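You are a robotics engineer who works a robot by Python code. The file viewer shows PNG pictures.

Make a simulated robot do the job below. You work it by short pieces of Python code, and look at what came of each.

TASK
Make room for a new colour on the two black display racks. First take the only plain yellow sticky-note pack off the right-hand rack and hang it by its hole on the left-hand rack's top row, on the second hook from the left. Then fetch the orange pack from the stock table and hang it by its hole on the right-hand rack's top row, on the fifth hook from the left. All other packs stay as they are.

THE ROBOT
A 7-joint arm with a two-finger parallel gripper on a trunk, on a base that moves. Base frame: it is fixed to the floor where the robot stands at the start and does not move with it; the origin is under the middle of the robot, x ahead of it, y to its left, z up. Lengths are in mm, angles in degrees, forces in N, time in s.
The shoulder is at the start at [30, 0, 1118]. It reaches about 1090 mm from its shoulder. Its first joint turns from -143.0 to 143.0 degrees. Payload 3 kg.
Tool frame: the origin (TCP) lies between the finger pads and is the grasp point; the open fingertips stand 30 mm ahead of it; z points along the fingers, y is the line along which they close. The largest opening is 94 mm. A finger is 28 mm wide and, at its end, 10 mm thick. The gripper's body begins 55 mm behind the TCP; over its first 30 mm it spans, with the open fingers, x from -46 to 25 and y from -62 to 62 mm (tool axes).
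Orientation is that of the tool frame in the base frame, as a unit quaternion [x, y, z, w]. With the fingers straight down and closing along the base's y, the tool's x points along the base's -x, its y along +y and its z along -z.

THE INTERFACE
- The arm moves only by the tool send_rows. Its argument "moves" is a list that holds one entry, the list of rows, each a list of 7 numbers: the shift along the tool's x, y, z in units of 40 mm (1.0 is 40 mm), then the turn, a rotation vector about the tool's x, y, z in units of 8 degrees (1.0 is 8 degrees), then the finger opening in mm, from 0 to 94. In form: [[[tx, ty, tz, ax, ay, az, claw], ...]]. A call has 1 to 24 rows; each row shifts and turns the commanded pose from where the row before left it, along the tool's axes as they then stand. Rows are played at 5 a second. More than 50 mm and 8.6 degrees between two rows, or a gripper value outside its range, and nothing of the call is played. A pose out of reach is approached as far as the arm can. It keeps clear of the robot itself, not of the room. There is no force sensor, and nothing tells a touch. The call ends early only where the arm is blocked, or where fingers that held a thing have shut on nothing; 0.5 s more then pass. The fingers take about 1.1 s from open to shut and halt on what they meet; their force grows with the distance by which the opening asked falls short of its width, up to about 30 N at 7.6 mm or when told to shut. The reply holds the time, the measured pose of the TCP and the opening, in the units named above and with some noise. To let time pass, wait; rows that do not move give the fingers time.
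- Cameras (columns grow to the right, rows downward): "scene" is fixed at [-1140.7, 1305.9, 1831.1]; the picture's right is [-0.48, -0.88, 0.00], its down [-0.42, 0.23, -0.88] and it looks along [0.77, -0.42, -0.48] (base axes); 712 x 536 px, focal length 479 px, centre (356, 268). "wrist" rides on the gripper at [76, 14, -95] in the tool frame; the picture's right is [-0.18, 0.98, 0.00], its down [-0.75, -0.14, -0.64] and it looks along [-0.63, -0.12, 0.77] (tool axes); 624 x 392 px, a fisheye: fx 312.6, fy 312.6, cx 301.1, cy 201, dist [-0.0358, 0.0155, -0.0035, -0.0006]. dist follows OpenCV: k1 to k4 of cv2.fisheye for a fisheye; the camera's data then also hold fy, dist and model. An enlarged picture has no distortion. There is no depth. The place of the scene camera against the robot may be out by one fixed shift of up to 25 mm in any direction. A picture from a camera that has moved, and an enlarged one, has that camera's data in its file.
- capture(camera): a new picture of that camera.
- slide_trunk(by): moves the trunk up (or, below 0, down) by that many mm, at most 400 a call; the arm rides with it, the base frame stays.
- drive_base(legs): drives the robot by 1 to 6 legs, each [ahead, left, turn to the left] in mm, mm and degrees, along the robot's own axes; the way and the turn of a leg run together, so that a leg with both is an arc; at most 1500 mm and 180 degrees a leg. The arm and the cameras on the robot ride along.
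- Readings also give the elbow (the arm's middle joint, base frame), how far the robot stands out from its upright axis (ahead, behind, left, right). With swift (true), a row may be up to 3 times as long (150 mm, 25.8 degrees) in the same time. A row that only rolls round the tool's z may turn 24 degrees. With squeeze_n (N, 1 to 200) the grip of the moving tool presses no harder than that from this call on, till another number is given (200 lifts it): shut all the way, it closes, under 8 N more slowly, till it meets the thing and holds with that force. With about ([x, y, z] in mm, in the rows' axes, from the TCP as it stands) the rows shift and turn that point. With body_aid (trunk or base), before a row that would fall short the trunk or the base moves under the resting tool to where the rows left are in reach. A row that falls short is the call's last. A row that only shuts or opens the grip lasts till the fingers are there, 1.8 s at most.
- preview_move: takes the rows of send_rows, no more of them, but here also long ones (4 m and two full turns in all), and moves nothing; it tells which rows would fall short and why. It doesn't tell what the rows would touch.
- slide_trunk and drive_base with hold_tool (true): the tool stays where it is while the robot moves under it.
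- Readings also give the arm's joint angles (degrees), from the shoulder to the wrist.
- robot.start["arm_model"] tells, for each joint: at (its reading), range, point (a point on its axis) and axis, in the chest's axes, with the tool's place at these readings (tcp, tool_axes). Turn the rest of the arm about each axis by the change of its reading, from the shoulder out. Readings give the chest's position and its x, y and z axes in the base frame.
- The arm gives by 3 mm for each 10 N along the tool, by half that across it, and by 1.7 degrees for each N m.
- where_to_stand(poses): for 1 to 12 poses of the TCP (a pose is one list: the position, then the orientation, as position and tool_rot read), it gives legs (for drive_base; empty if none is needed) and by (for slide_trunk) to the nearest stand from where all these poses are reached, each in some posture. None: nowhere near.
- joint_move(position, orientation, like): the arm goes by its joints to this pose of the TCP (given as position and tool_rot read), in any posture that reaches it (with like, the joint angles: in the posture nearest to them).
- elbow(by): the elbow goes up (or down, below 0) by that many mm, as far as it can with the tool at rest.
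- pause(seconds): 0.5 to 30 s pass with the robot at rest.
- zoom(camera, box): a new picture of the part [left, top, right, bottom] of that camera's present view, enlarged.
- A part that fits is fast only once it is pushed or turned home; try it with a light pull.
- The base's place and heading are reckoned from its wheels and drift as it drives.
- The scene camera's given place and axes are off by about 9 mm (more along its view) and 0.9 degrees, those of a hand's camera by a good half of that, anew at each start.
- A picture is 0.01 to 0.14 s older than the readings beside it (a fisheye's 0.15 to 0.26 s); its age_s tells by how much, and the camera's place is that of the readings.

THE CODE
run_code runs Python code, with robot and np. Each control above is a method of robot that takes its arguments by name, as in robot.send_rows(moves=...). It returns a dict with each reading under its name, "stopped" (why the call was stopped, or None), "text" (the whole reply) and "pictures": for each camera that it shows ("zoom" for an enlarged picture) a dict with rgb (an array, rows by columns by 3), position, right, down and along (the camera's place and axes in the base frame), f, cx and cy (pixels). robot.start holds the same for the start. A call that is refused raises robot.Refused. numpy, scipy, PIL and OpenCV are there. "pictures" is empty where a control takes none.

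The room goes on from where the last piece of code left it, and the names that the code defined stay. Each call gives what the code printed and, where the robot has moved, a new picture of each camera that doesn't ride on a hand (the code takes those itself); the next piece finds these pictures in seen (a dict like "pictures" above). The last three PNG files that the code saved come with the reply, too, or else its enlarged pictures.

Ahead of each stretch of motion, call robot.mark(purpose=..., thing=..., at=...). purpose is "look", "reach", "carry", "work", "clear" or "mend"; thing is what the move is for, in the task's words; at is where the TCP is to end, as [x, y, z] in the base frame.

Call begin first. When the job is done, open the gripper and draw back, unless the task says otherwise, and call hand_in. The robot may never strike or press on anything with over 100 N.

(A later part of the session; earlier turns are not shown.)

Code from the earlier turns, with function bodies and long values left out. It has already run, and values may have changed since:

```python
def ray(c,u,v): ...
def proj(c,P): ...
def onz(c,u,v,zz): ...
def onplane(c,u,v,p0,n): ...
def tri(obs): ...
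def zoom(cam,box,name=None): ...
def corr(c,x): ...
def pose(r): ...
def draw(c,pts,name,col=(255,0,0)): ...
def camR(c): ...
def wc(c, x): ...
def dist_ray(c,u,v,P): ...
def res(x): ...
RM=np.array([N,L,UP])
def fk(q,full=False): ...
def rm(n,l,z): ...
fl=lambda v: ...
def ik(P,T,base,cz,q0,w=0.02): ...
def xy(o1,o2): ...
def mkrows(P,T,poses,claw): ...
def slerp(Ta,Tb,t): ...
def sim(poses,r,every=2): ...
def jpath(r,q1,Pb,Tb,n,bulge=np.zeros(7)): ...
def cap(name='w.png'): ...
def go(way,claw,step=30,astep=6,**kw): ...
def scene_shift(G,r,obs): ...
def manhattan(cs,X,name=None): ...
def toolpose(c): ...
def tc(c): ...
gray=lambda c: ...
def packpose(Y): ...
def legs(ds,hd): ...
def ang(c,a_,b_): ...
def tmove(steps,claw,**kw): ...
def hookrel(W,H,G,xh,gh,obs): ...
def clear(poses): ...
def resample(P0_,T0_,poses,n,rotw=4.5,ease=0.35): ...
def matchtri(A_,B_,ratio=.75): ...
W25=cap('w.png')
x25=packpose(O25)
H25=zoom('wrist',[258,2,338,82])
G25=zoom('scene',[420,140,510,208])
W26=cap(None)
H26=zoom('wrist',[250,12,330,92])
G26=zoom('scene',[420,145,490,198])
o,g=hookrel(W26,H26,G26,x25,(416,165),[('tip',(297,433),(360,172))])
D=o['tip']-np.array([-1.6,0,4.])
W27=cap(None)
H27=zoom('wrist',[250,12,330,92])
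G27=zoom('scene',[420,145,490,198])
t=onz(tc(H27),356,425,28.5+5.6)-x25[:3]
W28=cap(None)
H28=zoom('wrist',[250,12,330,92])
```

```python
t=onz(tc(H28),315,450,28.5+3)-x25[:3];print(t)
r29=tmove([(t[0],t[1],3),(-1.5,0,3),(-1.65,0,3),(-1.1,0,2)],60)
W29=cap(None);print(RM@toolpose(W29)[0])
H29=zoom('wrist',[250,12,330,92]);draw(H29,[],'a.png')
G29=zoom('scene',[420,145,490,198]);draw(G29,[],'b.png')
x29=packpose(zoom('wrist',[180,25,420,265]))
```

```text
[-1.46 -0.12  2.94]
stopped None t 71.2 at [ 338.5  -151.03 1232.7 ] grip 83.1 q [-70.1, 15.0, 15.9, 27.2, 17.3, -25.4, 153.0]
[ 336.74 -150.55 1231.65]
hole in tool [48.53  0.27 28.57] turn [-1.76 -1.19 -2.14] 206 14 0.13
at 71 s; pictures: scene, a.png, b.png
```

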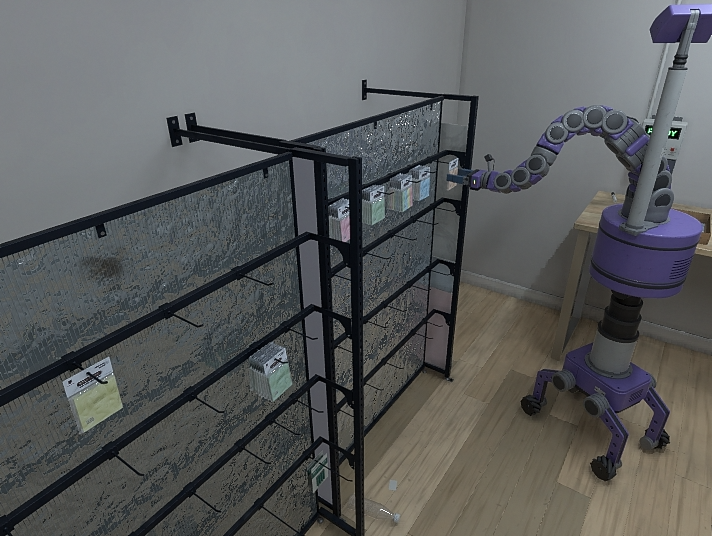

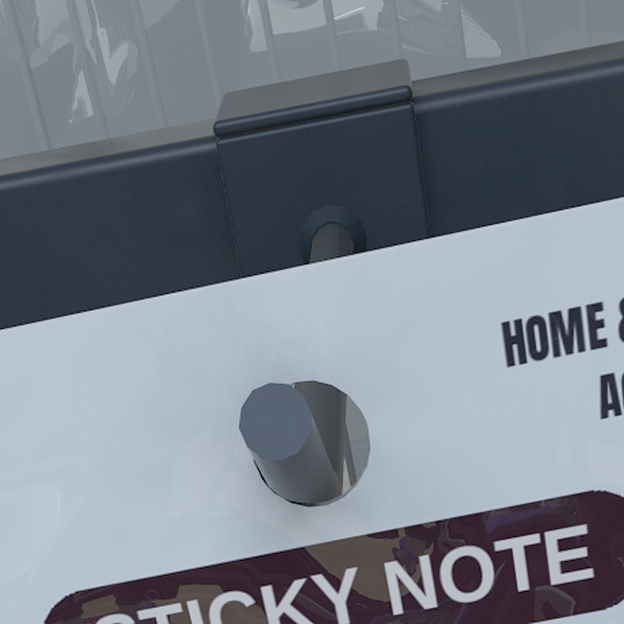

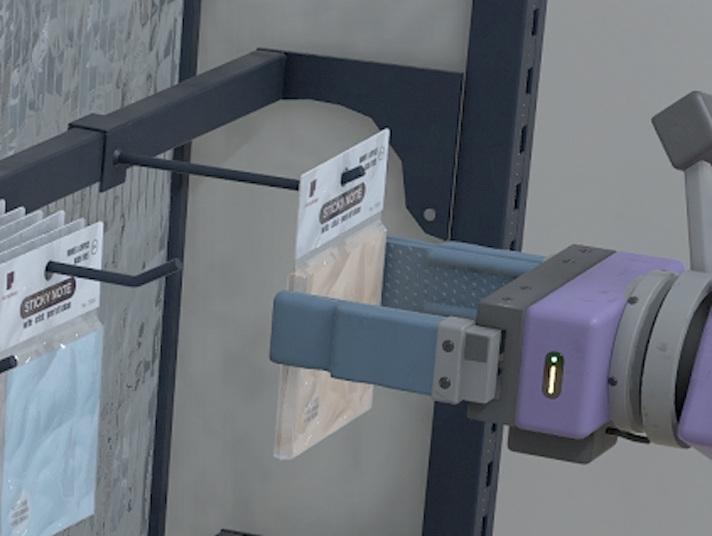

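```python
t=onz(tc(H29),275,421,28.5-7)-x25[:3];print(t)
dx=t[0]-9.4
r30=tmove([(dx*.36,-0.7,3),(dx*.32,-0.4,3.2),(dx*.32,0,3.4),(0,0,5),(0,0,7)],60)
W30=cap(None);print(RM@toolpose(W30)[0])
H30=zoom('wrist',[250,22,330,102]);draw(H30,[],'a.png')
G30=zoom('scene',[420,145,490,198]);draw(G30,[],'b.png')
x30=packpose(zoom('wrist',[180,25,420,265]))
```

```text
[ 3.31 -1.34 -7.06]
stopped None t 72.7 at [ 359.58 -149.38 1226.6 ] grip 83.1 q [-70.6, 16.0, 16.1, 25.7, 16.9, -24.2, 153.3]
[ 359.11 -149.33 1226.16]
hole in tool [48.54  0.26 28.52] turn [-1.8  -1.18 -2.15] 201 16 0.15
at 73 s; pictures: scene, a.png, b.png
```

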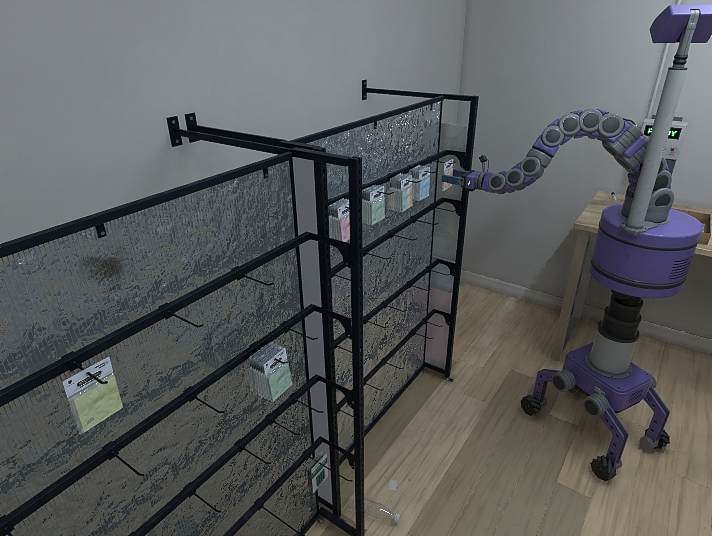

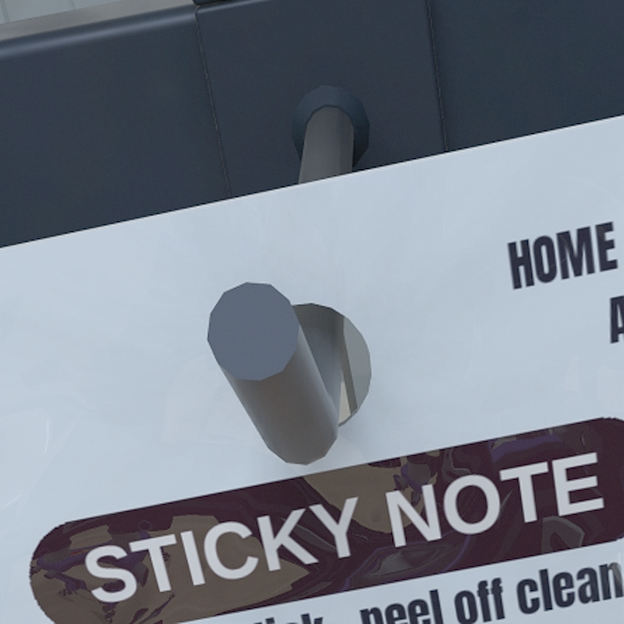

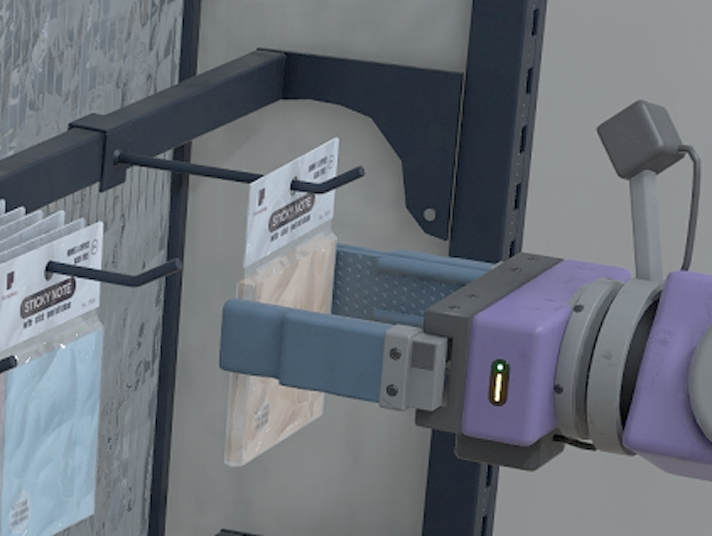

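```python
print(onz(tc(H30),253,331,28.5-28.5)-x25[:3],onz(tc(H30),330,126,28.5+79)-x25[:3])
r31=tmove([(0,-0.2,8),(0,-0.1,11),(0,0,11),(-0.3,0,6),(-0.9,0,1)],60)
x31=packpose(zoom('wrist',[180,25,420,265]))
assert r31['stopped'] is None and abs(x31[2]-28.5)<8
robot.mark(purpose='clear',thing='orange pack',at=fl(rm(210,-148,1232)))
r32=tmove([(0,0,0)],94)
W32=cap('a.png')
G32=zoom('scene',[410,145,490,205]);draw(G32,[],'b.png')
```

```text
[  9.33   0.2  -28.56] [ 0.97 -0.74 78.94]
stopped None t 74.1 at [ 395.99 -149.43 1225.2 ] grip 83.1 q [-71.1, 17.6, 16.1, 22.9, 16.9, -21.7, 153.3]
hole in tool [48.54  0.27 28.53] turn [-1.71 -1.14 -2.14] 211 17 0.15
stopped None t 74.6 at [ 395.94 -149.96 1225.2 ] grip 94.0 q [-71.0, 17.5, 16.1, 22.9, 16.8, -21.6, 153.2]
at 75 s; pictures: scene, a.png, b.png
```

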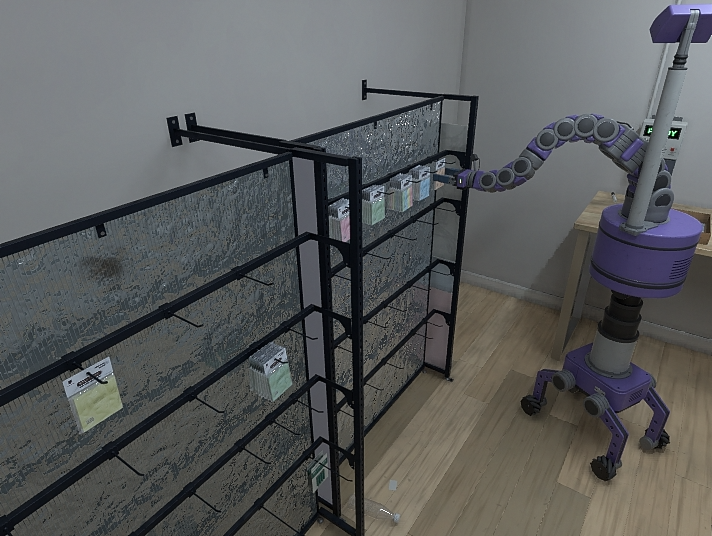

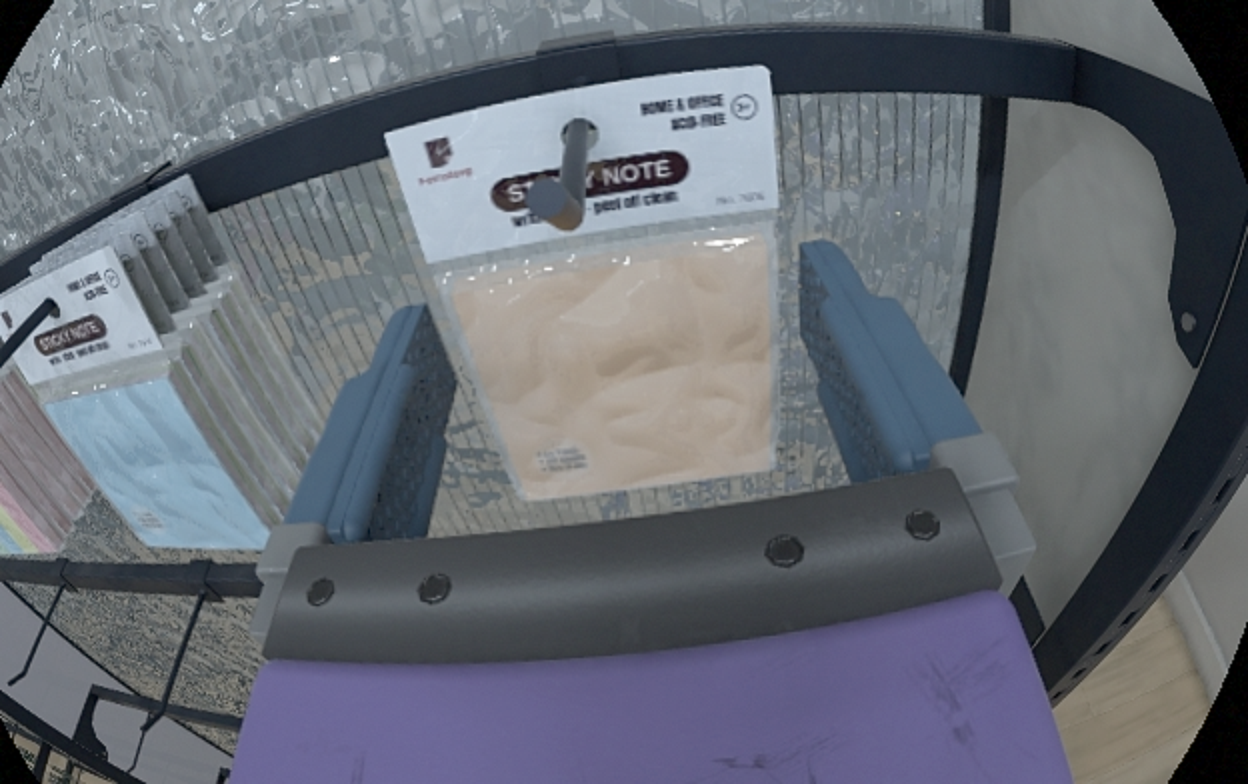

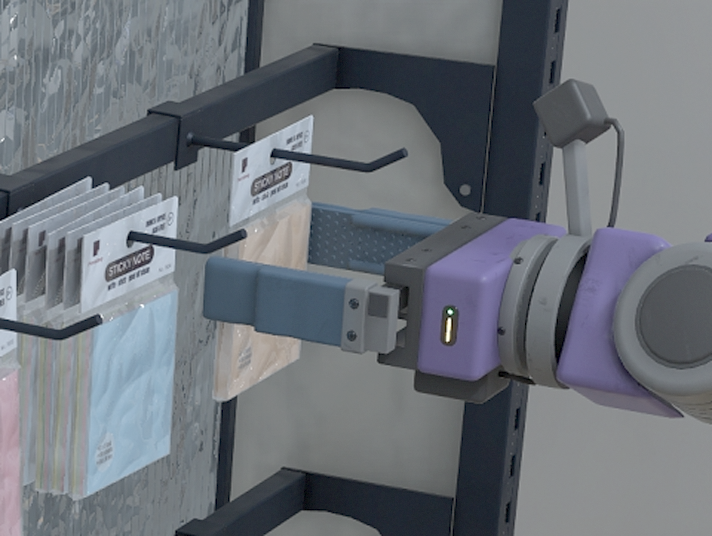

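```python
r33=tmove([(0,0,-15),(0,0,-30),(0,0,-40),(2,0,-42),(3,0,-33),(2,0,-18),(0,0,-8)],94)
W33=cap('a.png')
F1=zoom('scene',[320,130,480,250],'b.png')
F2=zoom('scene',[0,200,340,456],'c.png')
```

```text
stopped None t 76.5 at [ 212.96 -147.   1230.7 ] grip 94.0 q [-72.9, 11.4, 17.5, 34.7, 20.7, -33.0, 153.3]
at 76 s; pictures: scene, a.png, b.png, c.png
```

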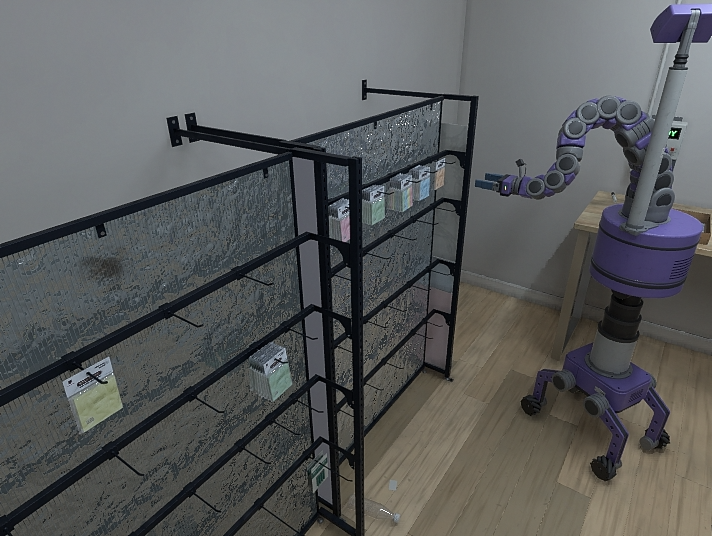

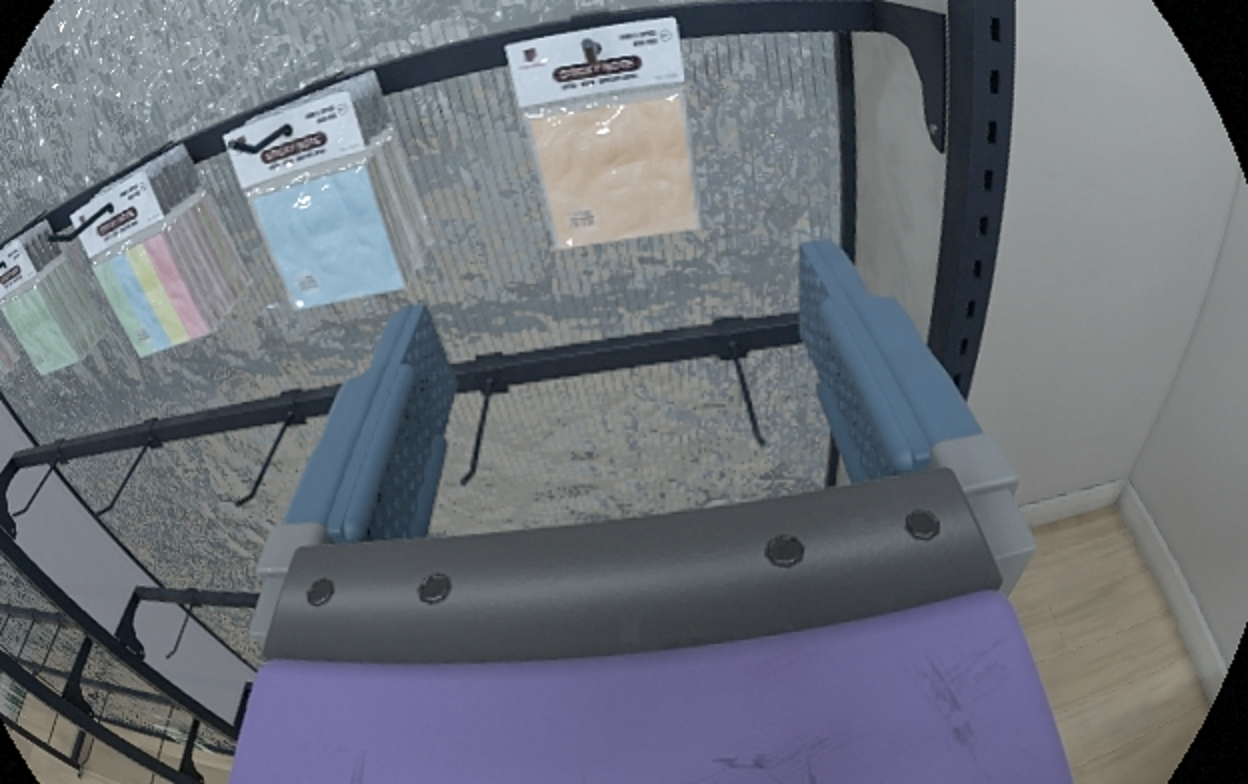

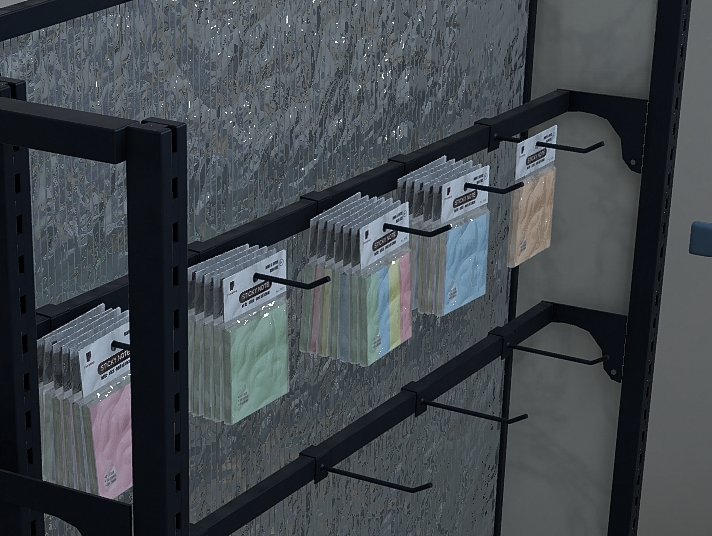

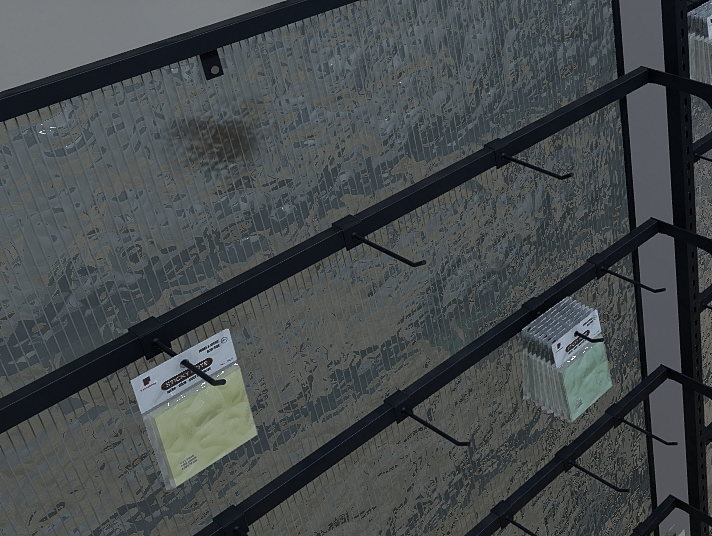

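Request:
hand_in()

```text
Handed in.
```

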